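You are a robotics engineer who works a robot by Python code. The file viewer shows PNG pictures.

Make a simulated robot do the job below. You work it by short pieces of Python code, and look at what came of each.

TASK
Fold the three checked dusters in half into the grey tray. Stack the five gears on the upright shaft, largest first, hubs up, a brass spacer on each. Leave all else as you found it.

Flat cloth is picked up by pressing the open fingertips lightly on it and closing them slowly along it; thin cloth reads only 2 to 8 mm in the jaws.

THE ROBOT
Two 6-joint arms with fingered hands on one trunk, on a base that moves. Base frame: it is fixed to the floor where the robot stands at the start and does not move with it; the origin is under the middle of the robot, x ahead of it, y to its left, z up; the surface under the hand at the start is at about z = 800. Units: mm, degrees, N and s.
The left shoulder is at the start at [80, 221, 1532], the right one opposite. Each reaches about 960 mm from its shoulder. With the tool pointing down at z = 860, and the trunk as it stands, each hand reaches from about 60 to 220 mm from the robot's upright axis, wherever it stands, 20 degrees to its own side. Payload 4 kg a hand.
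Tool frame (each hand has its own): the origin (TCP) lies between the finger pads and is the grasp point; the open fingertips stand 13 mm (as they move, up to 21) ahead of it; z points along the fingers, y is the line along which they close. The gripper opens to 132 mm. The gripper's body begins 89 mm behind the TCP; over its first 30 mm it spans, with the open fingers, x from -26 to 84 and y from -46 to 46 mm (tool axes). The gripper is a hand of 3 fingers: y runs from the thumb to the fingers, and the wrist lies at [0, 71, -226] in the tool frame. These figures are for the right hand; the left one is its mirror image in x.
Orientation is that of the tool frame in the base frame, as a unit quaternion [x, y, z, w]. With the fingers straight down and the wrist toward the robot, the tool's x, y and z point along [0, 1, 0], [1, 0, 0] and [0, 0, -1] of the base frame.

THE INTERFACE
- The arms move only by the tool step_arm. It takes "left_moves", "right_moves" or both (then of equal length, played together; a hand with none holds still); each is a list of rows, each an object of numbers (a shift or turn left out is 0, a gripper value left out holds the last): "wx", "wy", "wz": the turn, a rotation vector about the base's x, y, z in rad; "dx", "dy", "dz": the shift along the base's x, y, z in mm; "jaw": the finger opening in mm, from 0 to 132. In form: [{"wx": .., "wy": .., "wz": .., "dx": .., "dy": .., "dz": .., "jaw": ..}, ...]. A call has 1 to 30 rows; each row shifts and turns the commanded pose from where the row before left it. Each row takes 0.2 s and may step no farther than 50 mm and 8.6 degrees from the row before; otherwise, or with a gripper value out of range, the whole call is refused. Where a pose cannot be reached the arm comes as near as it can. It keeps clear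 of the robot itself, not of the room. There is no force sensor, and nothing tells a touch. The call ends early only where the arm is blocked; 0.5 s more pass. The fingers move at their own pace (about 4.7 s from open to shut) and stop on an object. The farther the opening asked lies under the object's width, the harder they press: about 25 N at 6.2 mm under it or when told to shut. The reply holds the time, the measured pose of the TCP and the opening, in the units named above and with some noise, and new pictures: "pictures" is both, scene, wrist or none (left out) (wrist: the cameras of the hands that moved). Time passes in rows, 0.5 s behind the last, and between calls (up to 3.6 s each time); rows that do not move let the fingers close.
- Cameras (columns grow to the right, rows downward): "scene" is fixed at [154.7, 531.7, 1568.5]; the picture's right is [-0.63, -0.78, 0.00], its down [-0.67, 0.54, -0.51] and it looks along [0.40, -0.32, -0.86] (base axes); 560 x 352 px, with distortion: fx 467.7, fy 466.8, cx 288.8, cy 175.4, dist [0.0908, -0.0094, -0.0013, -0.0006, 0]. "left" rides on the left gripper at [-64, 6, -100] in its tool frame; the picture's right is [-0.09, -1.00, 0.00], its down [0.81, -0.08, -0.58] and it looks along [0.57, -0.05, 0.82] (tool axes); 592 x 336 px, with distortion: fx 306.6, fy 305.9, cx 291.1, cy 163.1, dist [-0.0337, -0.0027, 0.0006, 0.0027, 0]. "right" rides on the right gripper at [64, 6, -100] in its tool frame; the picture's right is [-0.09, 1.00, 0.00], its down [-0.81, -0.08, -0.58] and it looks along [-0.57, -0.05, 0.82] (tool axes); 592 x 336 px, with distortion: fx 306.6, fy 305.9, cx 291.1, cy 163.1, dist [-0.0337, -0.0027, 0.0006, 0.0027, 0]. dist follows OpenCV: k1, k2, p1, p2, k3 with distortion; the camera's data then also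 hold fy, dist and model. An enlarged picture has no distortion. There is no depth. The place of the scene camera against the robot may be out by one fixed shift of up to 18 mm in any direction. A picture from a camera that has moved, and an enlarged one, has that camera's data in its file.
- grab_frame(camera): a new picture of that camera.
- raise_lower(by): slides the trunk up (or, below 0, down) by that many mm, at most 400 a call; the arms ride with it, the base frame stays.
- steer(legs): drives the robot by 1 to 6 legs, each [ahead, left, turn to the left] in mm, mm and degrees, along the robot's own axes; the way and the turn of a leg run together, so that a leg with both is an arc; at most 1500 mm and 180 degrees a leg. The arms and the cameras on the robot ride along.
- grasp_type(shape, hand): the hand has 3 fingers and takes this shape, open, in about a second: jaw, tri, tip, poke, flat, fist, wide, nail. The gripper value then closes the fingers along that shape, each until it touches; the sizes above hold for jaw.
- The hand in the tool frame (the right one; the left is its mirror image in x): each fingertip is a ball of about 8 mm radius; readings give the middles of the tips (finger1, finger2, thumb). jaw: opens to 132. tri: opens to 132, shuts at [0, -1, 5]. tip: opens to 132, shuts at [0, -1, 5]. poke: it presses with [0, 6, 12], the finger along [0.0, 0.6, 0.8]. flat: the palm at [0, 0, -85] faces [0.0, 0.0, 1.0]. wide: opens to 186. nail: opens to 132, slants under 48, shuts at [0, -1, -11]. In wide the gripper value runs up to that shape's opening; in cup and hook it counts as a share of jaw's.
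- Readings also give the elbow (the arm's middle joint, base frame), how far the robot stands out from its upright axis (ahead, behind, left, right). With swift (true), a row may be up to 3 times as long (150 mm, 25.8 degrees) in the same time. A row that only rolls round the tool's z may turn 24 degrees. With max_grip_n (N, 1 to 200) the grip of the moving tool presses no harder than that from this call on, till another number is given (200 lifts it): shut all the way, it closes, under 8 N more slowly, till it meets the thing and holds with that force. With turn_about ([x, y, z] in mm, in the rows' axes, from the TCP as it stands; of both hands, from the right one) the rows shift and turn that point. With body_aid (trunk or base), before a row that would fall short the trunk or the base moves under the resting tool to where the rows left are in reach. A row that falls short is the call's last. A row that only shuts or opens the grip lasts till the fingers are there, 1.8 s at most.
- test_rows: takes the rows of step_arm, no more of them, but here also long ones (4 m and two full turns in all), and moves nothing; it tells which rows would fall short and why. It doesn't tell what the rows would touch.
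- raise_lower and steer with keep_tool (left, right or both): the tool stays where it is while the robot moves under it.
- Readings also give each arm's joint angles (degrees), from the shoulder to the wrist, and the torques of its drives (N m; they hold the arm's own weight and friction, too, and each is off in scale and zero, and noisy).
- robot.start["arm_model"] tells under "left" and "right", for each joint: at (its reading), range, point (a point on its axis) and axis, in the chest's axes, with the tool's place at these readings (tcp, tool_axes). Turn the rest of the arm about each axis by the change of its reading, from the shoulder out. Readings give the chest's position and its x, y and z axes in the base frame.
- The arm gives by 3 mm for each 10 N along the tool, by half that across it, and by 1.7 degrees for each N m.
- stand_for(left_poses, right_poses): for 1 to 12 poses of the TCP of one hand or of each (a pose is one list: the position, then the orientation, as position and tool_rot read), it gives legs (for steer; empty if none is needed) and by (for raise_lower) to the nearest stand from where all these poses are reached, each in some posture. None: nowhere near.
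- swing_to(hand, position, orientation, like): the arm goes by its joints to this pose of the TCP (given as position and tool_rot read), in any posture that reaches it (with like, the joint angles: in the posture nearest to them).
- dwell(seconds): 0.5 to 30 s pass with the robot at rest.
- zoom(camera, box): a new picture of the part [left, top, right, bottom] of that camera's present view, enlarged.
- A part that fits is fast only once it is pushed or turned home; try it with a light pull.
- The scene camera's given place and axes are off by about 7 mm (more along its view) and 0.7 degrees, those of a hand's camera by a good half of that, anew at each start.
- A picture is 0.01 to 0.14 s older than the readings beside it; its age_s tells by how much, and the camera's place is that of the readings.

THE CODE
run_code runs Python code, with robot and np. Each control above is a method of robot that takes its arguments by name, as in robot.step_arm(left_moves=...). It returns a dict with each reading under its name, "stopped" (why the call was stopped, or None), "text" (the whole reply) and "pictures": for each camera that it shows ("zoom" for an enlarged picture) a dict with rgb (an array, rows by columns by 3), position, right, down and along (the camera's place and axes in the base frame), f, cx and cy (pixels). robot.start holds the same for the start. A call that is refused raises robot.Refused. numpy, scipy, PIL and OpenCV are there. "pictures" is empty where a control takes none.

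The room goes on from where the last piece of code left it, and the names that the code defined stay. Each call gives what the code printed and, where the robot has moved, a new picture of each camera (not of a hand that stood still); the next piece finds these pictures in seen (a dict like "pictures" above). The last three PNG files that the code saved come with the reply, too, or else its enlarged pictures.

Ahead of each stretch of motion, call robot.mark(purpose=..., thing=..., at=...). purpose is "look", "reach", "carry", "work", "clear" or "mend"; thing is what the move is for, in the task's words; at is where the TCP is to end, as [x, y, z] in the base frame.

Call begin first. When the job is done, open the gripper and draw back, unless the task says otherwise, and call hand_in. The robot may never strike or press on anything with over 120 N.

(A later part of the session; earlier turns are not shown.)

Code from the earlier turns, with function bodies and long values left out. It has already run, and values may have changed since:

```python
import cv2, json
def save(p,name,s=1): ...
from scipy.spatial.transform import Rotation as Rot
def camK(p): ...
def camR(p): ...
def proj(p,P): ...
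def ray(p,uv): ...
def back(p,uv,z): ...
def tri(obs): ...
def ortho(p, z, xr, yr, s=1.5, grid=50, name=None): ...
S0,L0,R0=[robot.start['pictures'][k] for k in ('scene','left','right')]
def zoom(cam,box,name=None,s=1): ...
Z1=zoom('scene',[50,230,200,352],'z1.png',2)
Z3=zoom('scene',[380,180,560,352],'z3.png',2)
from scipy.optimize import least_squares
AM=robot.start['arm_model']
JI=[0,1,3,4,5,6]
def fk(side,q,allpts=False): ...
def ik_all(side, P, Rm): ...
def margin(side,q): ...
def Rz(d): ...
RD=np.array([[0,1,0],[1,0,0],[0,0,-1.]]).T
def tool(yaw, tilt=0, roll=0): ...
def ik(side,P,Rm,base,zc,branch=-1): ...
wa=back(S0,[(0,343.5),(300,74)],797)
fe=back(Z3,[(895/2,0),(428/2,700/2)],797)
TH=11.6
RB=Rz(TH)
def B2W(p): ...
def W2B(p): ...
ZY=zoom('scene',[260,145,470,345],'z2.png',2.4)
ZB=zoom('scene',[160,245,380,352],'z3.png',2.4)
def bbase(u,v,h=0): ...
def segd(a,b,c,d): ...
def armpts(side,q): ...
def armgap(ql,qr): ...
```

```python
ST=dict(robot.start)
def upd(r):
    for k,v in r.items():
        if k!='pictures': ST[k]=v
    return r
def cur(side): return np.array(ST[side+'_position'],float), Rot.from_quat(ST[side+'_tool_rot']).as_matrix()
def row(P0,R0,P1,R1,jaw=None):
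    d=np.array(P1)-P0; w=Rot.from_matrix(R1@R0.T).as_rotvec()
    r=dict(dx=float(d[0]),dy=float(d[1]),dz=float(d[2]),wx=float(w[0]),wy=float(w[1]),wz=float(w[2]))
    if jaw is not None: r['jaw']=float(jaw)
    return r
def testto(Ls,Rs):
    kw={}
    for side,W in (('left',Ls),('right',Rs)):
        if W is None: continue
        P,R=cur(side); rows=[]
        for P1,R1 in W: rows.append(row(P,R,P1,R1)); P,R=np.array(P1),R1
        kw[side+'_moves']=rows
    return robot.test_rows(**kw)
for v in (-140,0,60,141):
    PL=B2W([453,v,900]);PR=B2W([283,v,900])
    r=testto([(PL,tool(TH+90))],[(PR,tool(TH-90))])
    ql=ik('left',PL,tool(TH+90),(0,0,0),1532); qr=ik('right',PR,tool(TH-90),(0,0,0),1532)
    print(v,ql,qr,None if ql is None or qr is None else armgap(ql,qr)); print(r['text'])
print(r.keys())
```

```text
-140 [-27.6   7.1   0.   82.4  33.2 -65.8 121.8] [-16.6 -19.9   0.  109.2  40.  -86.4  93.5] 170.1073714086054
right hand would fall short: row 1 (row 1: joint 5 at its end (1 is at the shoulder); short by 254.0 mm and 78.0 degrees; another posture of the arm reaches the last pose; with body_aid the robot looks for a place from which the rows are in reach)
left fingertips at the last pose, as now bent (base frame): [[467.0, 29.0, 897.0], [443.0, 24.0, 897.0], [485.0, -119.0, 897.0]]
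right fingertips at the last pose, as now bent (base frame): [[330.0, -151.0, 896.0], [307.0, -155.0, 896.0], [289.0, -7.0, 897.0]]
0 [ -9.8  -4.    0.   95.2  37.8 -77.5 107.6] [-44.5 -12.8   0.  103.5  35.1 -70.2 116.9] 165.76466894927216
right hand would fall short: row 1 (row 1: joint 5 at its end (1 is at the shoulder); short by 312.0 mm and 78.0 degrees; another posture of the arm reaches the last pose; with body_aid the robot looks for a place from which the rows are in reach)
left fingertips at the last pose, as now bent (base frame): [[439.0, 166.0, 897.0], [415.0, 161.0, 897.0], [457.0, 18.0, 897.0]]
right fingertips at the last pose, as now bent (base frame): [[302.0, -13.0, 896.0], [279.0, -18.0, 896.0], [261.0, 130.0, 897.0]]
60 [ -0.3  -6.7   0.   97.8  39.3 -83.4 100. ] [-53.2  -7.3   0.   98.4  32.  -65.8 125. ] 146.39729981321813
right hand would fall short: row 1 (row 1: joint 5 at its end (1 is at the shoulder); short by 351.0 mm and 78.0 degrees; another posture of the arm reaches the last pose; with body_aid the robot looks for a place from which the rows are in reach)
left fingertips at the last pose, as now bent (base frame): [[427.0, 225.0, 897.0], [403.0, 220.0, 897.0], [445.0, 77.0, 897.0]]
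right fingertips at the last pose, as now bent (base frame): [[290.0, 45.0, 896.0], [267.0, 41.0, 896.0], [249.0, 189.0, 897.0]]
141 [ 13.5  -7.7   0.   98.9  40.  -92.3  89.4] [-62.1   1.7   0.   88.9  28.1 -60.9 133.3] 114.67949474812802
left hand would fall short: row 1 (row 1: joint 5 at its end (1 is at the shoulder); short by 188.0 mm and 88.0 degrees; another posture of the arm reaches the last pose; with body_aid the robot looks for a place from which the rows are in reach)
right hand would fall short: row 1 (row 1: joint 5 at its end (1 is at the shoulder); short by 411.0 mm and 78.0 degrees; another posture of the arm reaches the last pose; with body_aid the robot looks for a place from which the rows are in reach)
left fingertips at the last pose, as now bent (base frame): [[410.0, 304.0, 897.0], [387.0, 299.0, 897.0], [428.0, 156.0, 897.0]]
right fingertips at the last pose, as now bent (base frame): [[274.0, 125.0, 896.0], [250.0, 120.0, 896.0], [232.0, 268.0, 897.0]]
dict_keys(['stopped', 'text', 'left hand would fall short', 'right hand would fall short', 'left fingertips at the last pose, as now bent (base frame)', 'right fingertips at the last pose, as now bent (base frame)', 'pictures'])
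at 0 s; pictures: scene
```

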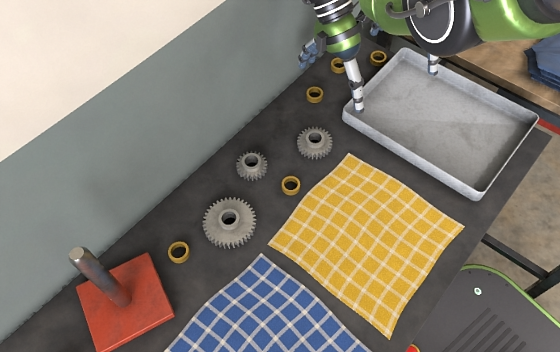

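```python
for v in (0,60,100,141,180):
    PL=B2W([453,v,900]);PR=B2W([283,v,900])
    r=testto([([570,130,901],tool(50)),([500,200,901],tool(TH+90)),(PL,tool(TH+90))],[([550,-100,895],tool(-50)),([400,-100,901],tool(TH-90)),(PR,tool(TH-90))])
    ql=ik('left',PL,tool(TH+90),(0,0,0),1532); qr=ik('right',PR,tool(TH-90),(0,0,0),1532)
    print(v,None if ql is None or qr is None else armgap(ql,qr)); print([l for l in r['text'].split('\n') if 'fingertips' not in l])
```

```text
0 165.76466894927216
['every row is in reach']
60 146.39729981321813
['every row is in reach']
100 131.25670313449334
['every row is in reach']
141 114.67949474812802
['every row is in reach']
180 99.27680476009375
['every row is in reach']
at 0 s; pictures: scene
```

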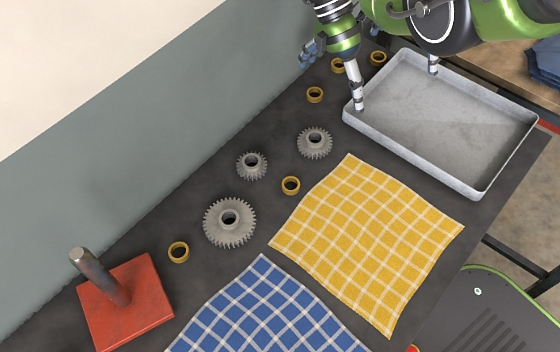

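```python
for v,du in ((141,120),(141,80),(141,10),(260,170)):
    PL=B2W([283+du,v,900]);PR=B2W([283,v,900])
    r=testto([([570,130,901],tool(50)),([500,200,901],tool(TH+90)),(PL,tool(TH+90))],[([550,-100,895],tool(-50)),([400,-100,901],tool(TH-90)),(PR,tool(TH-90))])
    ql=ik('left',PL,tool(TH+90),(0,0,0),1532); qr=ik('right',PR,tool(TH-90),(0,0,0),1532)
    print(v,du,None if ql is None or qr is None else armgap(ql,qr)); print([l for l in r['text'].split('\n') if 'fingertips' not in l])
res=[]
for u in (0,-30,-60,-90):
  for v0 in (0,40,80,120,160):
    for h in (-30,-20,-11.6,0):
      for zc in (1400,1450,1490,1532):
        base=bbase(u,v0,h); mm=99; g=999; ok=True
        for (uc,v,z) in [(368,141,810),(368,141,985),(401,-90,985),(401,-205,822)]:
            ql=ik('left',B2W([uc+85,v,z]),tool(TH+90),base,zc); qr=ik('right',B2W([uc-85,v,z]),tool(TH-90),base,zc)
            if ql is None or qr is None: ok=False;break
            mm=min(mm,margin('left',ql),margin('right',qr)); g=min(g,armgap(ql,qr))
        if ok and mm>3: res.append((round(g),round(mm),u,v0,h,zc))
res.sort(reverse=True); print(res[:25])
```

```text
141 120 113.90871443467964
['every row is in reach']
141 80 79.61926332143953
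['every row is in reach']
141 10 9.666959558286706
["left hand would fall short: row 3 (row 3: the arm would meet the robot's body; short by 23.0 mm and 0.0 degrees; the last pose is in reach with the trunk moved by 50.0 mm; with body_aid the robot looks for a place from which the rows are in reach)", 'right hand would fall short: row 3 (row 3: the arm would meet the other arm; short by 9.0 mm and 0.0 degrees; another posture of the arm reaches the last pose; with body_aid the robot looks for a place from which the rows are in reach)']
260 170 66.63050980726314
['right hand would fall short: row 3 (row 3: the arm would meet the other arm; short by 45.0 mm and 0.0 degrees; another posture of the arm reaches the last pose; with body_aid the robot looks for a place from which the rows are in reach)']
[(134, 8, 0, 120, -30, 1532), (130, 9, -30, 120, -30, 1532), (125, 13, 0, 80, -20, 1532), (125, 3, 0, 120, -30, 1490), (123, 7, 0, 80, -11.6, 1490), (121, 4, -30, 120, -30, 1490), (119, 5, -60, 120, -30, 1490), (117, 6, -90, 120, -30, 1490), (116, 7, 0, 80, -20, 1490), (114, 7, -30, 80, -20, 1490), (113, 16, 0, 40, -11.6, 1532), (112, 12, 0, 80, -30, 1532), (112, 12, 0, 40, 0, 1490), (112, 8, -60, 80, -20, 1490), (110, 13, -30, 80, -30, 1532), (109, 13, -60, 80, -30, 1532), (105, 14, 0, 40, -20, 1532), (105, 11, 0, 40, -11.6, 1490), (104, 14, -30, 40, -20, 1532), (104, 14, -60, 40, -20, 1532), (104, 11, -30, 40, -11.6, 1490), (104, 11, -60, 40, -11.6, 1490), (104, 7, 0, 80, -30, 1490), (104, 7, 0, 40, 0, 1450), (103, 6, -30, 40, 0, 1450)]
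at 0 s; pictures: scene
```

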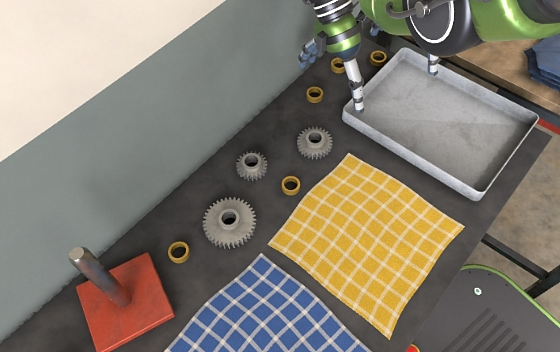

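```python
from scipy.interpolate import PchipInterpolator
from scipy.spatial.transform import Slerp
CMD={s:cur(s) for s in ('left','right')}
CMD['left']=(CMD['left'][0],tool(0)); CMD['right']=(CMD['right'][0],tool(0))
JAW={'left':132.,'right':132.}
def curve(P0,R0,W):
    Ps=np.array([P0]+[np.array(w[0],float) for w in W]); Rs=[R0]
    for w in W: Rs.append(Rs[-1] if len(w)<2 or w[1] is None else w[1])
    Rs=Rot.from_matrix(np.array(Rs))
    seg=np.maximum(np.linalg.norm(np.diff(Ps,axis=0),axis=1),np.degrees((Rs[1:]*Rs[:-1].inv()).magnitude())*4)+1e-3
    s=np.r_[0,np.cumsum(seg)]/seg.sum()
    return Ps,Rs,s
def plan(L=None,R=None,v=40,w=7.5,jl=None,jr=None,ease=True,nmin=1,start=None,sync=False):
    cv={}
    for side,W in (('left',L),('right',R)):
        if W is not None: cv[side]=curve(*(start or CMD)[side],W)
    if sync:
        s=(cv['left'][2]+cv['right'][2])/2
        cv={k:(c[0],c[1],s) for k,c in cv.items()}
    for n in range(nmin,200):
        t=np.linspace(0,1,n+1)
        if ease and n>2:
            k=min(3,n/3.); x=np.arange(n)+.5; vel=np.minimum(1,np.minimum(x,n-x)/k+.1); t=np.r_[0,np.cumsum(vel)]/vel.sum()
        t=np.clip(t,0,1); out={}; ok=True
        for side,(Ps,Rs,s) in cv.items():
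            s=s.copy(); s[-1]=1
            P=PchipInterpolator(s,Ps)(t); Q=Slerp(s,Rs)(t)
            if np.linalg.norm(np.diff(P,axis=0),axis=1).max()>v or np.degrees((Q[1:]*Q[:-1].inv()).magnitude()).max()>w: ok=False;break
            out[side]=(P,Q.as_matrix())
        if ok: break
    kw={}
    for side,(P,Q) in out.items():
        j=jl if side=='left' else jr
        kw[side+'_moves']=[row(P[i],Q[i],P[i+1],Q[i+1],(j(i/max(1,n-1)) if callable(j) else j)) for i in range(n)]
    return kw,out
def brief(r):
    return [l for l in r['text'].split('\n') if 'fingertips' not in l]
LOG=[]; PICS=[]
def show(r,sides=('left','right')):
    for s in sides:
        P,R=cur(s); e=P-CMD[s][0]; a=np.degrees(Rot.from_matrix(R@CMD[s][1].T).as_rotvec())
        print(s,'B',W2B(P),'err',e,'rot',a,'jaw',ST[s+'_grip_width'],'tips',ST[s+'_fingertips'],'q',ST[s+'_joint angles'],'tq',ST[s+'_joint torques'])
    print('t',ST['t'],'stopped',r['stopped'],'base',ST['robot x, y, heading'],'chest',ST['chest position'])
def run(kw,out,pictures='none',test=True,quiet=False,**extra):
    n=len(next(iter(kw.values())))
    if test and n<=30:
        t=robot.test_rows(**kw)
        if 'every row is in reach' not in t['text']:
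            print('NOT RUN',brief(t)); raise RuntimeError('path falls short')
    for i in range(0,n,30):
        last=i+30>=n
        a={k:x[i:i+30] for k,x in kw.items()}
        if last and pictures!='none': a['pictures']=pictures
        r=upd(robot.step_arm(**a,**extra)); LOG.append({k:x for k,x in r.items() if k!='pictures'})
        if r['stopped']:
            print('STOPPED',r['text'])
            for s in out: CMD[s]=cur(s)
            raise RuntimeError('stopped')
    for s,(P,Q) in out.items(): CMD[s]=(P[-1].copy(),Q[-1].copy())
    if not quiet: show(r,list(out))
    return r
def go(L=None,R=None,pictures='none',test=True,quiet=False,extra={},**k):
    kw,out=plan(L,R,**k); return run(kw,out,pictures,test,quiet,**extra)
def basenow():
    return tuple(ST['robot x, y, heading']), ST['chest position'][2]
def check(out,base=None,zc=None):
    b,z=basenow(); base=base or b; zc=zc or z
    qs={s:[ik(s,P[i],Q[i],base,zc) for i in range(len(P))] for s,(P,Q) in out.items()}
    for s in qs: print(s,'margins',[None if q is None else int(margin(s,q)) for q in qs[s]])
    if len(qs)==2: print('gap',[None if a is None or b is None else int(armgap(a,b)) for a,b in zip(qs['left'],qs['right'])])
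RL=tool(TH+90); RR=tool(TH-90)
HL=B2W([453,141,885]);HR=B2W([283,141,885])
kw,out=plan([([565,130,905],tool(40)),(HL,RL)],[([535,-80,900],tool(-35)),([380,20,900],tool(-70)),(HR,RR)])
check(out); print(len(kw['left_moves']),brief(robot.test_rows(**kw)))
seq=[(368,141,810),(375,130,900),(390,80,985),(401,-90,985),(401,-205,822)]
r=testto([([565,130,905],tool(40)),(HL,RL)]+[(B2W([u+85,v,z]),RL) for u,v,z in seq],[([535,-80,900],tool(-35)),(HR,RR)]+[(B2W([u-85,v,z]),RR) for u,v,z in seq]); print(brief(r))
for u,v,z in seq+[(368,141,950)]:
    ql=ik('left',B2W([u+85,v,z]),RL,*basenow()); qr=ik('right',B2W([u-85,v,z]),RR,*basenow()); print(ql,qr,None if ql is None else armgap(ql,qr))
```

```text
left margins [7, 6, 6, 5, 4, 4, 4, 4, 4, 5, 6, 7, 9, 10, 12, 14, 16, 18, 20, 22, 24, 24]
right margins [0, 0, 0, 1, 1, 2, 4, 5, 8, 11, 15, 21, 27, 31, 35, 39, 43, 46, 48, 43, 41, 39]
gap [170, 172, 175, 180, 186, 192, 198, 202, 202, 202, 203, 205, 207, 207, 205, 202, 186, 169, 151, 134, 124, 119]
21 ['every row is in reach']
['every row is in reach']
[ 13.1  -4.6   0.   80.4  40.6 -80.4  79.5] [-62.    4.9   0.   69.7  34.1 -47.  123.3] 142.72662384227021
[ 11.2  -6.7   0.   97.8  40.  -91.   91. ] [-60.2   0.8   0.   89.9  28.9 -61.8 131.7] 119.5387080335816
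[  3.1  -3.4   0.  108.7  39.8 -96.7 106.2] [-53.1  -2.6   0.  107.9  29.5 -77.8 132.7] 122.10021855314301
[-19.9   7.    0.   96.7  33.8 -82.  123.1] [-25.6 -13.7   0.  118.5  38.7 -92.5 110.4] 169.96354847246218
[-31.4  24.3   0.   44.2  40.5 -46.9 110.1] [ -2.5 -12.3   0.   89.8  39.5 -86.1  75.4] 170.18732821536696
[ 13.1  -7.8   0.  107.3  40.5 -98.5  94.9] [-62.    1.2   0.   97.8  26.2 -68.3 137.7] 101.78232420992005
at 0 s; pictures: scene
```

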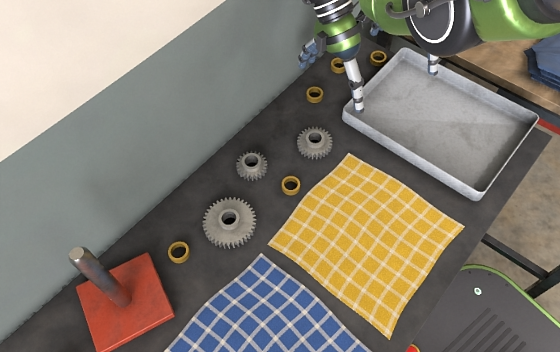

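```python
kw,out=plan([([552,120,895],tool(40)),(HL,RL)],[([535,-80,898],tool(-35)),([380,20,898],tool(-70)),(HR,RR)],jl=56,jr=56)
check(out)
robot.mark(purpose='reach',thing='yellow checked duster',at=[float(x) for x in B2W([453,141,810])])
r=run(kw,out,pictures='both')
P1=r['pictures']
for k in P1: print(k,{a:b for a,b in P1[k].items() if a in('position','along')})
save(P1['left'],'l.png',2);save(P1['right'],'r.png',2)
```

```text
left margins [7, 6, 6, 5, 5, 4, 4, 5, 5, 6, 8, 9, 10, 12, 13, 15, 17, 19, 21, 23, 24, 24]
right margins [0, 0, 0, 1, 2, 3, 4, 6, 8, 11, 16, 21, 27, 32, 35, 39, 43, 46, 48, 43, 41, 39]
gap [170, 172, 173, 177, 180, 185, 190, 192, 190, 187, 185, 186, 188, 188, 188, 187, 181, 165, 149, 133, 123, 119]
left B [451.2 142.2 886.1] err [-2.   0.8  1.1] rot [-0.1 -0.1 -0.3] jaw 55.8 tips [[-12.2, 35.7, 4.2], [11.5, 35.9, 5.2], [-0.2, -36.8, 3.9]] q [13.8, -7.9, 0.0, 97.1, 40.1, -90.8, 87.5] tq [-1.0, 4.95, -0.35, 8.55, 0.67, -0.04, 0.07]
right B [282.1 141.3 886.1] err [-1.   0.1  1.1] rot [ 0.  -0.1  0.1] jaw 55.8 tips [[12.7, 36.6, 5.2], [-12.3, 35.4, 4.3], [0.0, -36.8, 3.8]] q [-62.4, 1.7, 0.0, 86.9, 28.3, -58.8, 132.3] tq [-0.73, 6.62, -0.28, 7.23, 0.16, 0.31, 0.0]
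t 5.5 stopped None base [0.8, 0.4, 0.3] chest [1.9, 1.2, 1531.9]
scene {'position': array([ 154.7,  531.7, 1568.5]), 'along': array([ 0.4, -0.3, -0.9])}
right {'position': array([311.5, 203.1, 986.5]), 'along': array([-0.6, -0.1, -0.8])}
left {'position': array([475.7, 247.5, 985.6]), 'along': array([-0.5, -0.2, -0.8])}
at 6 s; pictures: scene, right, left, l.png, r.png
```

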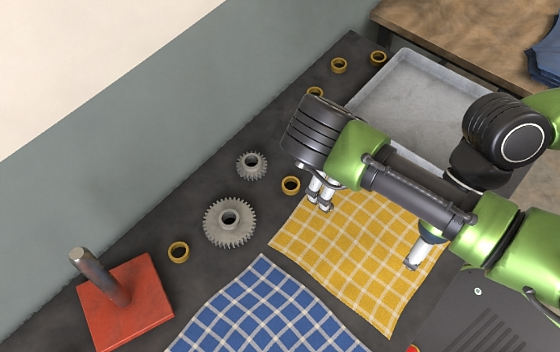

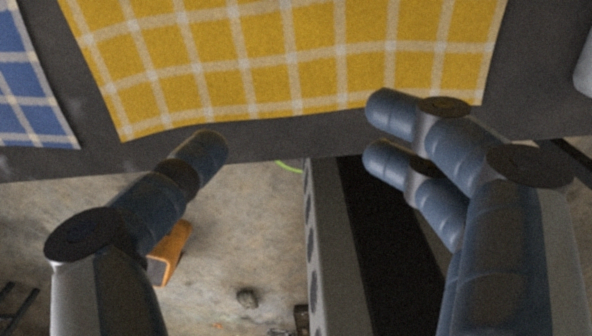

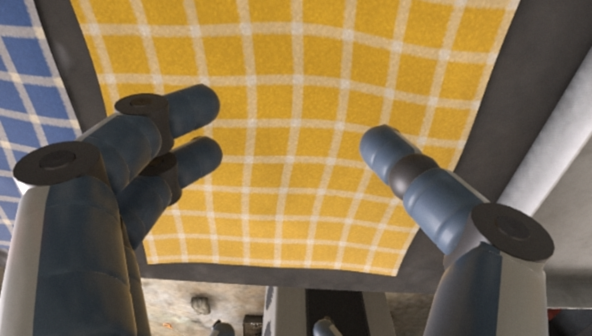

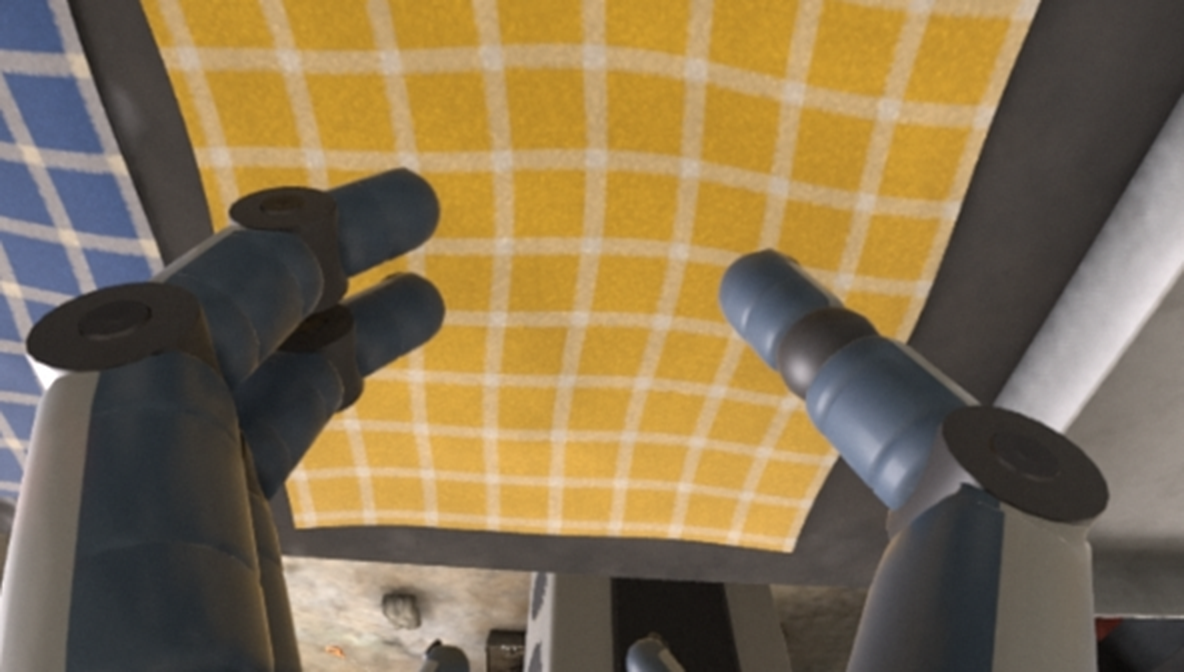

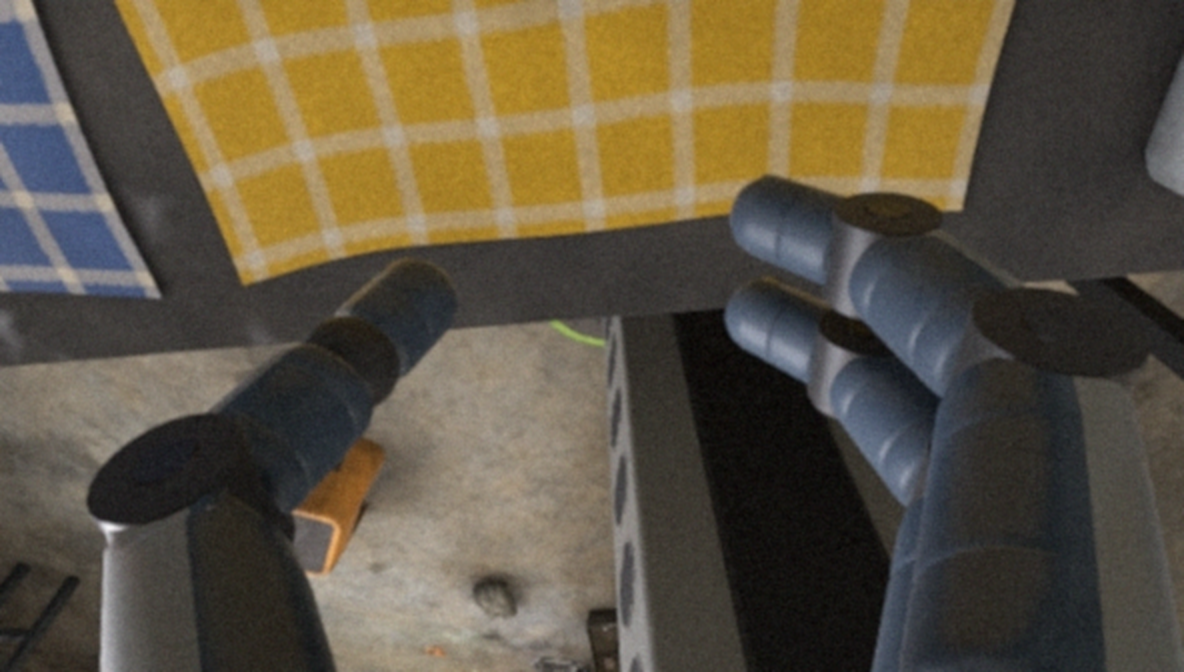

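```python
def tag(p,side):
    p=dict(p); p['side']=side
    if side!='scene':
        p['tcp'],p['Rt']=cur(side); p['tips']=np.array(ST[side+'_fingertips'])
    return p
def grab(side):
    r=robot.grab_frame(camera=side); return tag(r['pictures'][side],side)
print(robot.grab_frame(camera='left')['text'])
ZL=tag(zoom('left',[150,60,450,230]),'left'); ZR=tag(zoom('right',[150,60,450,230]),'right')
def overlay_tips(p,name,s=2):
    im=cv2.resize(p['rgb'],None,fx=s,fy=s,interpolation=cv2.INTER_CUBIC)
    for t in p['tips']:
        X=p['tcp']+p['Rt']@t; d=X-p['position']; n=d/np.linalg.norm(d)
        a=np.cross(n,[1,0,0]);a/=np.linalg.norm(a);b=np.cross(n,a)
        th=np.linspace(0,2*np.pi,40)
        uv=proj(p,X+8*(np.outer(np.cos(th),a)+np.outer(np.sin(th),b)))
        for u in uv: cv2.circle(im,tuple(int(round((x+.5)*s-.5)) for x in u),1,(255,0,0),-1)
    save(im,name)
overlay_tips(ZL,'l.png',2.4); overlay_tips(ZR,'r.png',2.4)
print(ZL['rgb'].shape,ZL['f'])
ortho(P1['right'],0,(-1200,400),(-300,1600),.6,grid=200,name='o.png')
```

```text
taken
(335, 592, 3) 594.0
at 6 s; pictures: l.png, r.png, o.png
```

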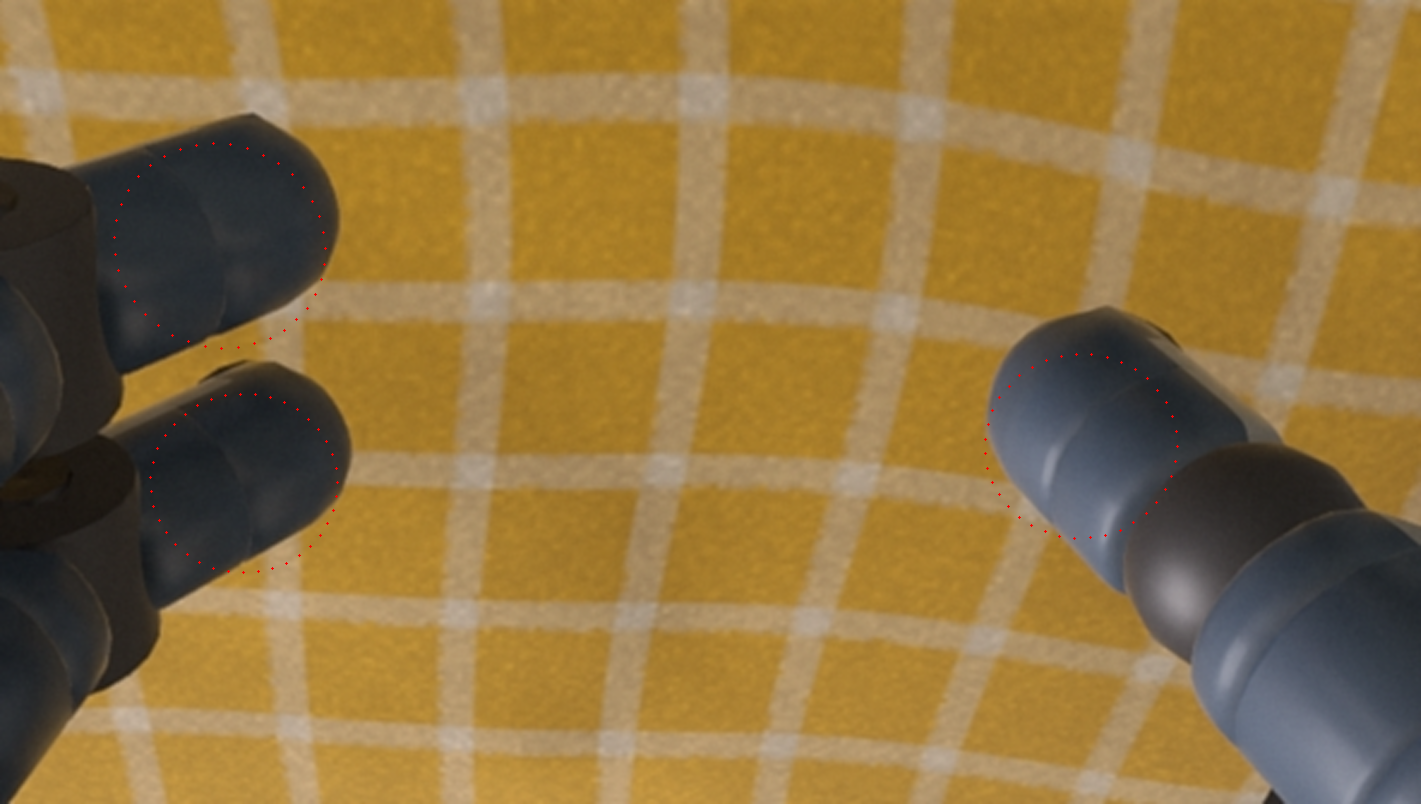

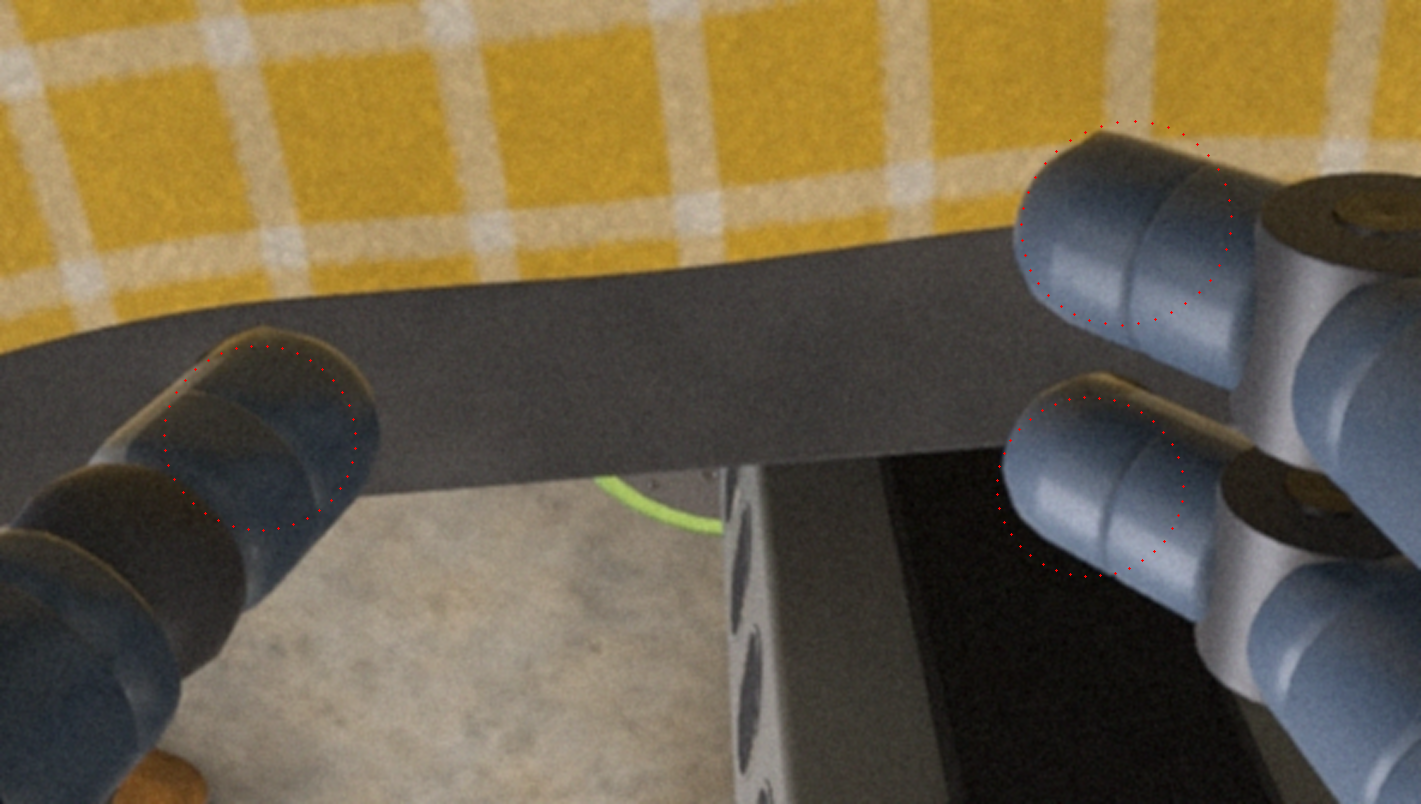

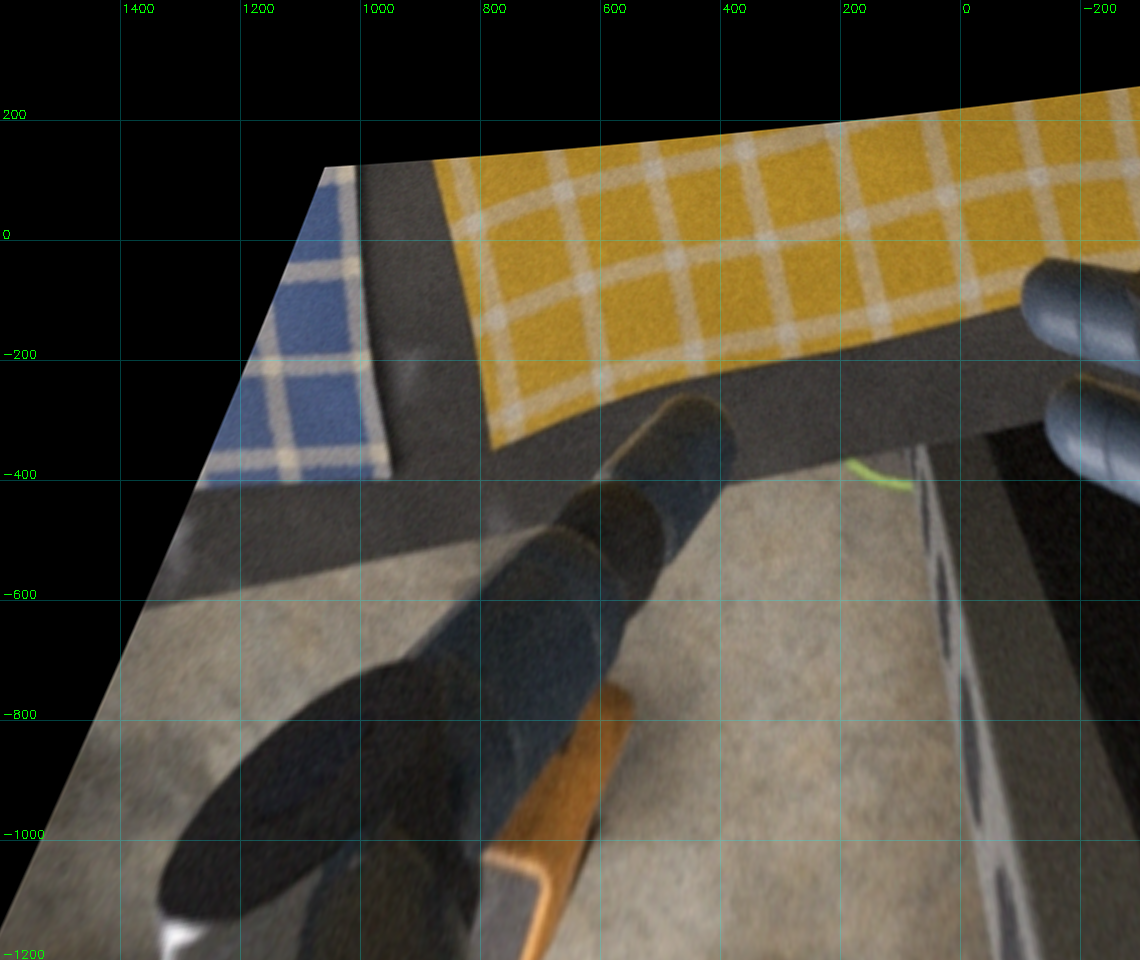

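```python
from scipy import ndimage as ndi
def cross_pts(p,z,xr,yr,s=2.,kind='yellow',dbg=None):
    im=ortho(p,z,xr,yr,s,grid=0).astype(float)
    r,g,b=im[...,0],im[...,1],im[...,2]
    if kind=='yellow':
        cl=(r>b+35)&(r>90); W=b/(r+1)
    else:
        cl=(b>r+20)&(b>80); W=r/(b+1)
    cl=ndi.binary_closing(cl,np.ones((int(11*s),int(11*s))))
    cl=ndi.binary_erosion(cl,np.ones((int(11*s),int(11*s))))
    G=ndi.gaussian_filter(W,2.6*s)-ndi.gaussian_filter(W,6*s)
    mx=(G==ndi.maximum_filter(G,int(22*s)))&cl&(G>0.03)
    pts=[]
    for i,j in zip(*np.nonzero(mx)):
        if min(i,j)<2 or i>G.shape[0]-3 or j>G.shape[1]-3: continue
        di=.5*(G[i-1,j]-G[i+1,j])/(G[i-1,j]-2*G[i,j]+G[i+1,j]); dj=.5*(G[i,j-1]-G[i,j+1])/(G[i,j-1]-2*G[i,j]+G[i,j+1])
        pts.append([xr[1]-(i+di)/s,yr[1]-(j+dj)/s,z])
    pts=np.array(pts)
    v=im.astype(np.uint8).copy()
    for q in pts: cv2.circle(v,(int((yr[1]-q[1])*s),int((xr[1]-q[0])*s)),3,(255,0,0),-1)
    return pts,v
L0t=dict(L0,side='left',tcp=np.array(robot.start['left_position']),Rt=Rot.from_quat(robot.start['left_tool_rot']).as_matrix())
R0t=dict(R0,side='right',tcp=np.array(robot.start['right_position']),Rt=Rot.from_quat(robot.start['right_tool_rot']).as_matrix())
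L1=tag(P1['left'],'left'); R1=tag(P1['right'],'right'); ZY['side']='scene'; ZB['side']='scene'
views=[ZY,L0t,L1,R1]; det=[]; vs=[]
for p in views:
    q,v=cross_pts(p,800,(170,510),(40,380)); det.append(q); vs.append(v)
save(np.vstack([np.hstack(vs[:2]),np.hstack(vs[2:])]),'o.png')
print([len(d) for d in det])
```

```text
[68, 16, 49, 17]
at 6 s; pictures: o.png
```

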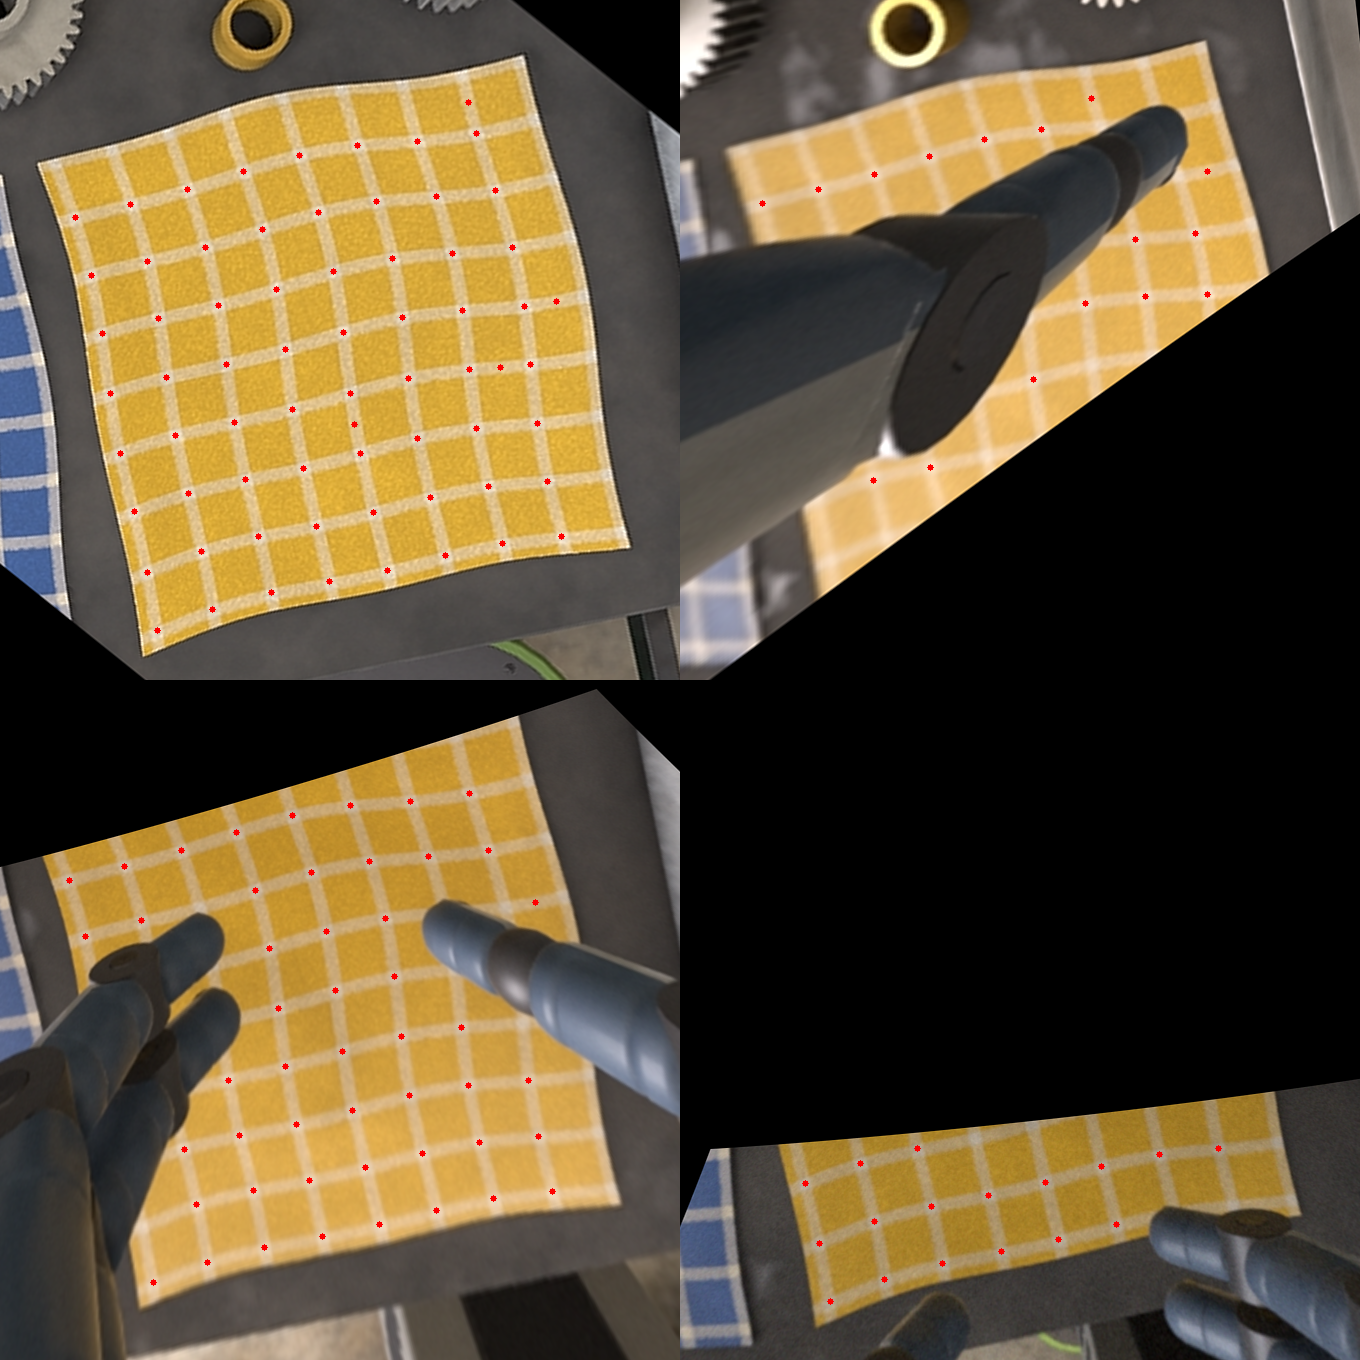

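```python
CAL={'scene':np.zeros(6),'left':np.zeros(6),'right':np.zeros(6)}
def corr(p,cal=None,dpose=None):
    c=(cal or CAL)[p['side']]; q=dict(p); R=camR(p)
    U,_,Vt=np.linalg.svd(R); R=U@Vt
    pos=p['position']+R.T@c[:3]; R2=(R.T@Rot.from_rotvec(np.radians(c[3:])).as_matrix()).T
    if dpose is not None:
        D=Rot.from_rotvec(np.radians(dpose[3:])).as_matrix(); pos=p['tcp']+D@(pos-p['tcp'])+dpose[:3]; R2=R2@D.T
    q['position']=pos; q['right'],q['down'],q['along']=R2; return q
ref=det[0]; OBS=[]  # (view, point id, uv, sigma)
VIEWS=list(views)
for k,(p,d) in enumerate(zip(views,det)):
    D=d[:,None,:2]-ref[None,:,:2]; n=np.linalg.norm(D,axis=2); j=n.argmin(1); off=np.median(D[np.arange(len(d)),j],axis=0)
    n=np.linalg.norm(D-off,axis=2); j=n.argmin(1)
    for i in range(len(d)):
        if n[i,j[i]]<5: OBS.append((k,j[i],proj(p,d[i])[0],.5))
    print(k,off)
cnt=np.bincount([o[1] for o in OBS]); OBS=[o for o in OBS if cnt[o[1]]>1]
ids=sorted({o[1] for o in OBS}); PTS=[ref[i].copy() for i in ids]; OBS=[(k,ids.index(j),uv,s) for k,j,uv,s in OBS]; NC=len(PTS)
S0t=dict(S0,side='scene'); VIEWS+= [S0t,R0t]
def addpt(obs,sig=1.):
    X,_=tri([(corr(VIEWS[k]),uv) for k,uv in obs]); PTS.append(X)
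    for k,uv in obs: OBS.append((k,len(PTS)-1,np.array(uv,float),sig))
f=lambda x,y,s:((x+.5)/s-.5,(y+.5)/s-.5)
addpt([(4,f(787,346,2.5)),(1,f(671,344,2))]); addpt([(4,f(787,232,2.5)),(1,f(393,82,2))]); addpt([(4,f(946,141,2.5)),(5,f(809,178,2))])
addpt([(4,f(629,402,2.5)),(1,f(555,548,2))]); addpt([(4,f(727,459,2.5)),(1,f(729,498,2))]); addpt([(4,f(573,544,2.5)),(1,f(667,657,2))])
TIPO=[(ZL,[-12.2,35.8,4.8],f(238,215,2.4)),(ZL,[12.2,35.8,4.8],f(263,452,2.4)),(ZL,[0,-36.8,4.],f(1082,405,2.4)),
      (ZR,[12.2,35.8,4.8],f(1113,233,2.4)),(ZR,[-12.2,35.8,4.8],f(1092,462,2.4)),(ZR,[0,-36.8,4.],f(286,422,2.4))]
def ba(flat=1.0):
    nv=len(VIEWS); hv=[k for k in range(nv) if VIEWS[k]['side']!='scene']
    byv={k:[o for o in OBS if o[0]==k] for k in range(nv)}
    def unpack(x):
        cal={'scene':x[0:6],'left':x[6:12],'right':x[12:18]}; dp={k:x[19+6*i:25+6*i] for i,k in enumerate(hv)}
        return cal,x[18],dp,x[19+6*len(hv):].reshape(-1,3)
    def res(x):
        cal,z0,dp,X=unpack(x); r=[]
        for k,os in byv.items():
            if not os: continue
            p=corr(VIEWS[k],cal,dp.get(k)); r.append(((proj(p,X[[o[1] for o in os]])-np.array([o[2] for o in os]))/np.array([o[3] for o in os])[:,None]).ravel())
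        for p,t,uv in TIPO: r.append((proj(corr(p,cal),p['tcp']+p['Rt']@np.array(t))[0]-uv)/(p['f']/160))
        r.append(cal['scene']/np.array([9,9,12,.5,.5,.5])); r.append(cal['left']/np.array([2.5,2.5,3.5,.3,.3,.3])); r.append(cal['right']/np.array([2.5,2.5,3.5,.3,.3,.3]))
        for k in hv: r.append(dp[k]/np.array([.6,.6,.6,.12,.12,.12]))
        r.append((X[:NC,2]-z0)/flat)
        return np.concatenate(r)
    x0=np.r_[CAL['scene'],CAL['left'],CAL['right'],799,np.zeros(6*len(hv)),np.array(PTS).ravel()]
    s=least_squares(res,x0,loss='soft_l1',f_scale=2.)
    cal,z0,dp,X=unpack(s.x); C=np.linalg.inv(s.jac.T@s.jac)
    print('rms',np.sqrt(np.mean(s.fun**2)),'z0',z0,'+-',np.sqrt(C[18,18])); 
    for k in cal: print(k,np.round(cal[k],2).tolist())
    return cal,z0,dp,X
cal,z0,dp,X=ba()
print(X[:NC,2]); print(W2B(X[NC:])); print(dp)
```

```text
0 [0. 0.]
1 [ 7.2 -2.2]
2 [11.   3.6]
3 [5.2 4.2]
rms 0.2779656307244099 z0 800.4179505598344 +- 1.2723812683469398
scene [-5.36, 2.02, -9.78, 0.34, -0.2, 0.01]
left [0.25, 2.04, -1.99, -0.51, -0.46, -0.04]
right [-0.77, 0.96, -2.69, -0.14, 0.02, 0.26]
[800.5 800.4 800.5 800.4 800.4 800.4 800.4 800.4 800.5 800.4 800.4 800.8 800.4 800.4 800.4 800.3 800.3 800.4 800.8 800.4 800.7 800.3 800.4 800.3 800.3 800.3
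 800.3 800.5 800.2 800.5 800.3 800.2 800.3 800.5 800.4 800.6 800.3 800.3 800.5 800.2 800.7 800.2 800.2 800.6 800.1 800.6 800.1 800.6 800.6 800.6 800.6 800.7
 800.5 800.4]
[[ 568.8   48.5  822.3]
 [ 648.2  -52.2  811. ]
 [ 599.6 -215.7  821.7]
 [ 629.4  168.3  823.2]
 [ 543.1  153.9  811.4]
 [ 578.6  283.7  823.4]]
{1: array([-0.2,  0.2, -0.1,  0. , -0. , -0.1]), 2: array([ 0.3,  0.2,  0. , -0. ,  0. ,  0. ]), 3: array([-0.2, -0.5,  0.1, -0. ,  0. , -0. ]), 5: array([-0., -0., -0., -0.,  0., -0.])}
at 6 s; pictures: none, as the robot has not moved
```

```python
CAL=cal
def orthoB(p,z,ur,vr,s=1.5,grid=50,name=None,do_corr=True):
    q=corr(p) if do_corr else dict(p)
    q['position']=W2B(q['position'])
    for k in ('right','down','along'): q[k]=W2B(q[k])
    return ortho(q,z,ur,vr,s,grid,name)
im=orthoB(ZY,800.4,(220,530),(-10,300),3,grid=0).astype(float)
m=(im[...,0]>130)&(im[...,0]>im[...,2]+8)
lab,n=ndi.label(ndi.binary_opening(ndi.binary_fill_holes(ndi.binary_closing(m,iterations=1)),iterations=2)); m=lab==lab[465,465]
for u in range(250,510,20):
    r=int((530-u)*3); c=np.nonzero(m[r])[0]
    if len(c): print('u',u,'v',round(300-c.min()/3,1),round(300-c.max()/3,1),'mid',round(300-(c.min()+c.max())/6,1))
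for v in (30,80,145,200,255):
    c=np.nonzero(m[:,int((300-v)*3)])[0]; print('v',v,'u',round(530-c.min()/3,1),round(530-c.max()/3,1))
orthoB(S0t,835,(200,720),(-300,100),2,name='o.png');
orthoB(S0t,800,(200,720),(-300,660),1.5,name='o2.png');
```

```text
u 250 v 270.0 18.3 mid 144.2
u 270 v 268.7 19.0 mid 143.8
u 290 v 268.3 19.0 mid 143.7
u 310 v 268.7 18.3 mid 143.5
u 330 v 269.3 16.7 mid 143.0
u 350 v 269.7 14.7 mid 142.2
u 370 v 269.3 12.7 mid 141.0
u 390 v 268.3 12.0 mid 140.2
u 410 v 267.0 13.0 mid 140.0
u 430 v 266.3 14.7 mid 140.5
u 450 v 266.3 16.7 mid 141.5
u 470 v 268.3 18.7 mid 143.5
u 490 v 271.0 19.7 mid 145.3
v 30 u 504.3 251.0
v 80 u 504.3 255.7
v 145 u 510.3 253.7
v 200 u 505.0 254.7
v 255 u 501.0 248.0
at 6 s; pictures: o.png, o2.png
```

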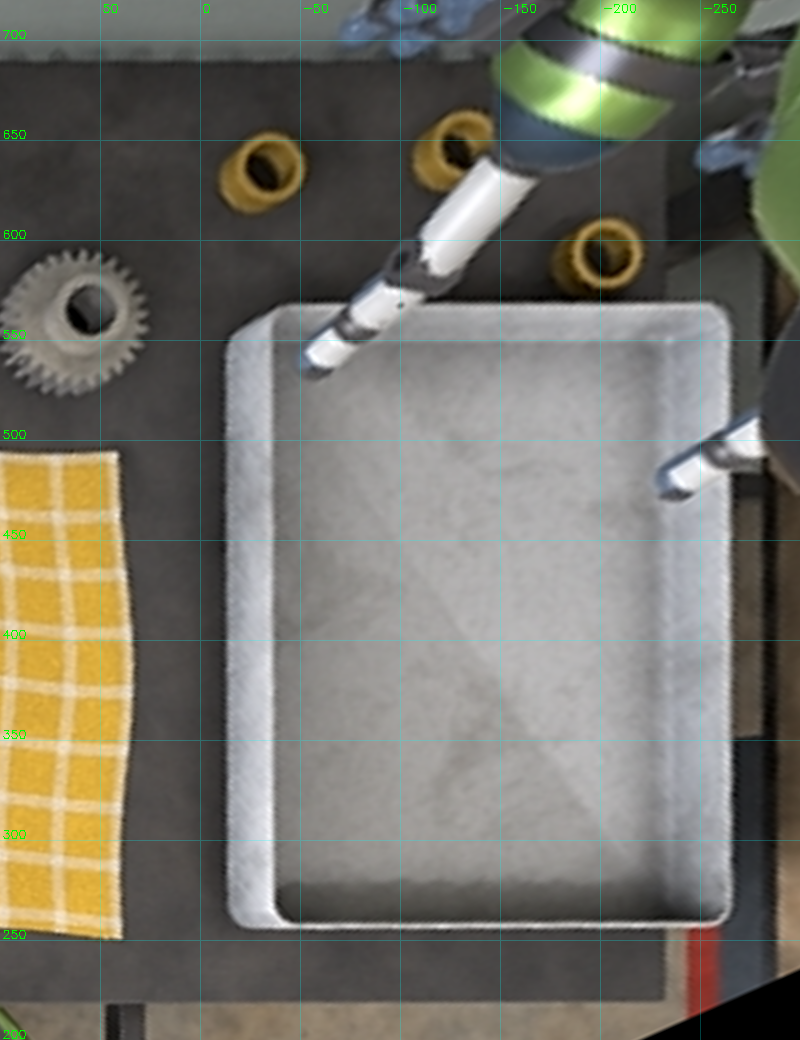

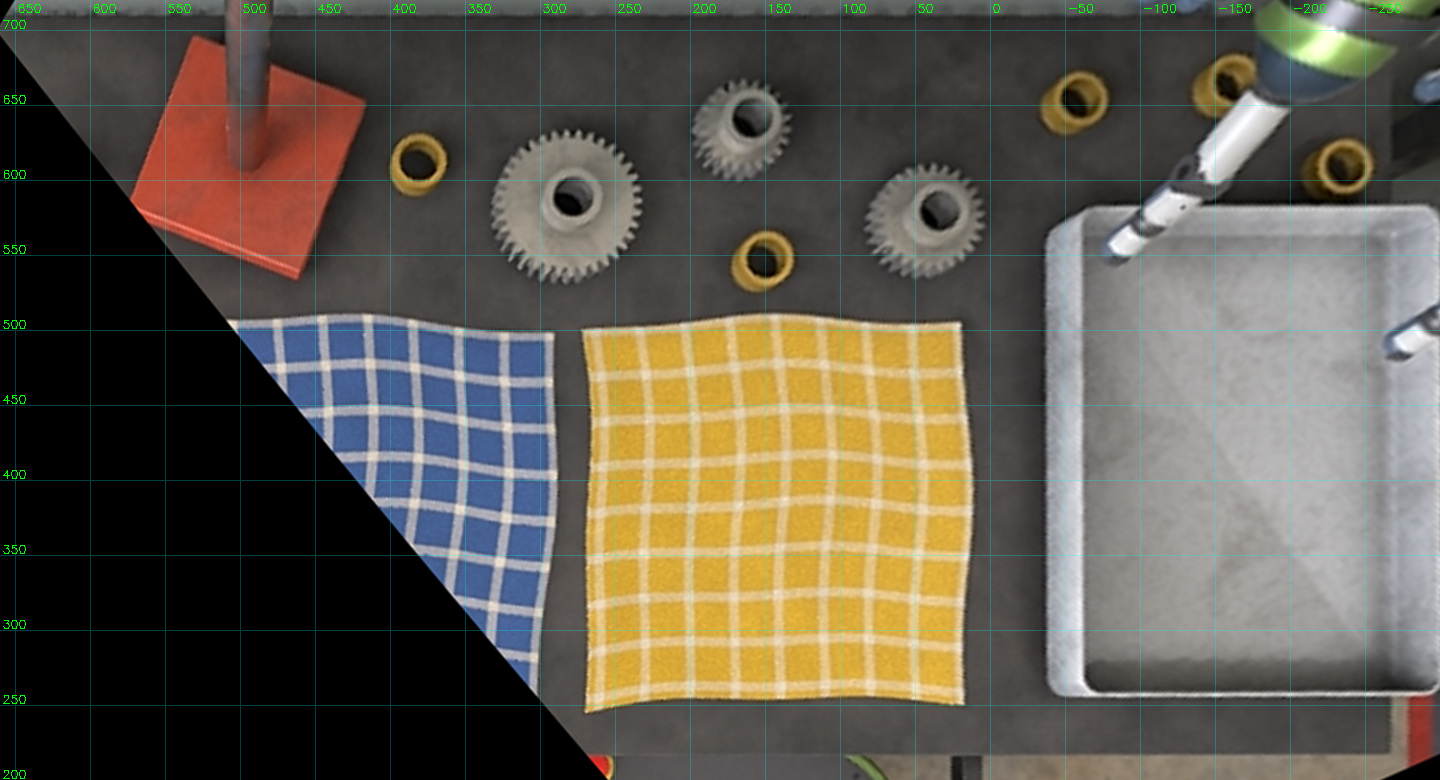

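```python
robot.mark(purpose='reach',thing='yellow checked duster',at=[float(x) for x in B2W([465,143,811])])
r=go([(B2W([466.5,142.5,816]),RL)],[(B2W([296,143,816]),RR)],v=25)
r=go([(B2W([466.5,142.5,810]),RL)],[(B2W([296,143,810]),RR)],v=3)
```

```text
left B [464.3 143.2 817.7] err [-2.3  0.2  1.7] rot [-0.1 -0.1 -0.3] jaw 55.8 tips [[-12.2, 35.7, 4.2], [11.5, 35.9, 5.2], [-0.2, -36.8, 3.9]] q [13.9, -3.5, 0.0, 81.0, 40.6, -81.9, 79.8] tq [-0.43, 6.1, -0.36, 7.31, 0.69, 0.06, -0.03]
right B [294.4 143.  817.6] err [-1.6 -0.3  1.6] rot [-0.1 -0.1  0.1] jaw 55.8 tips [[12.7, 36.6, 5.2], [-12.3, 35.4, 4.3], [0.0, -36.8, 3.8]] q [-61.2, 6.0, 0.0, 70.1, 33.6, -48.7, 123.1] tq [-0.34, 7.98, -0.24, 6.53, 0.27, 0.4, -0.08]
t 6.9 stopped None base [0.8, 0.4, 0.3] chest [2.0, 1.2, 1531.9]
left B [464.3 142.9 815. ] err [-2.2 -0.1  5. ] rot [ 0.3 -0.2 -0.3] jaw 56.4 tips [[-12.2, 35.7, 4.2], [11.5, 35.9, 5.2], [-0.2, -36.8, 3.9]] q [13.7, -3.2, 0.0, 80.1, 40.3, -81.3, 79.6] tq [-1.11, 4.62, -0.42, 5.4, 0.49, 0.27, -0.07]
right B [294.8 143.7 814.8] err [-1.3  0.4  4.8] rot [-0.2 -0.3  0.1] jaw 56.4 tips [[12.7, 36.6, 5.2], [-11.6, 36.9, 4.9], [0.0, -36.8, 3.8]] q [-61.3, 6.5, 0.0, 68.8, 33.7, -48.1, 122.7] tq [-1.15, 5.71, -0.28, 4.23, 0.18, 0.1, 0.01]
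t 7.7 stopped None base [0.8, 0.4, 0.3] chest [0.5, 0.1, 1532.3]
at 8 s; pictures: scene, right, left
```

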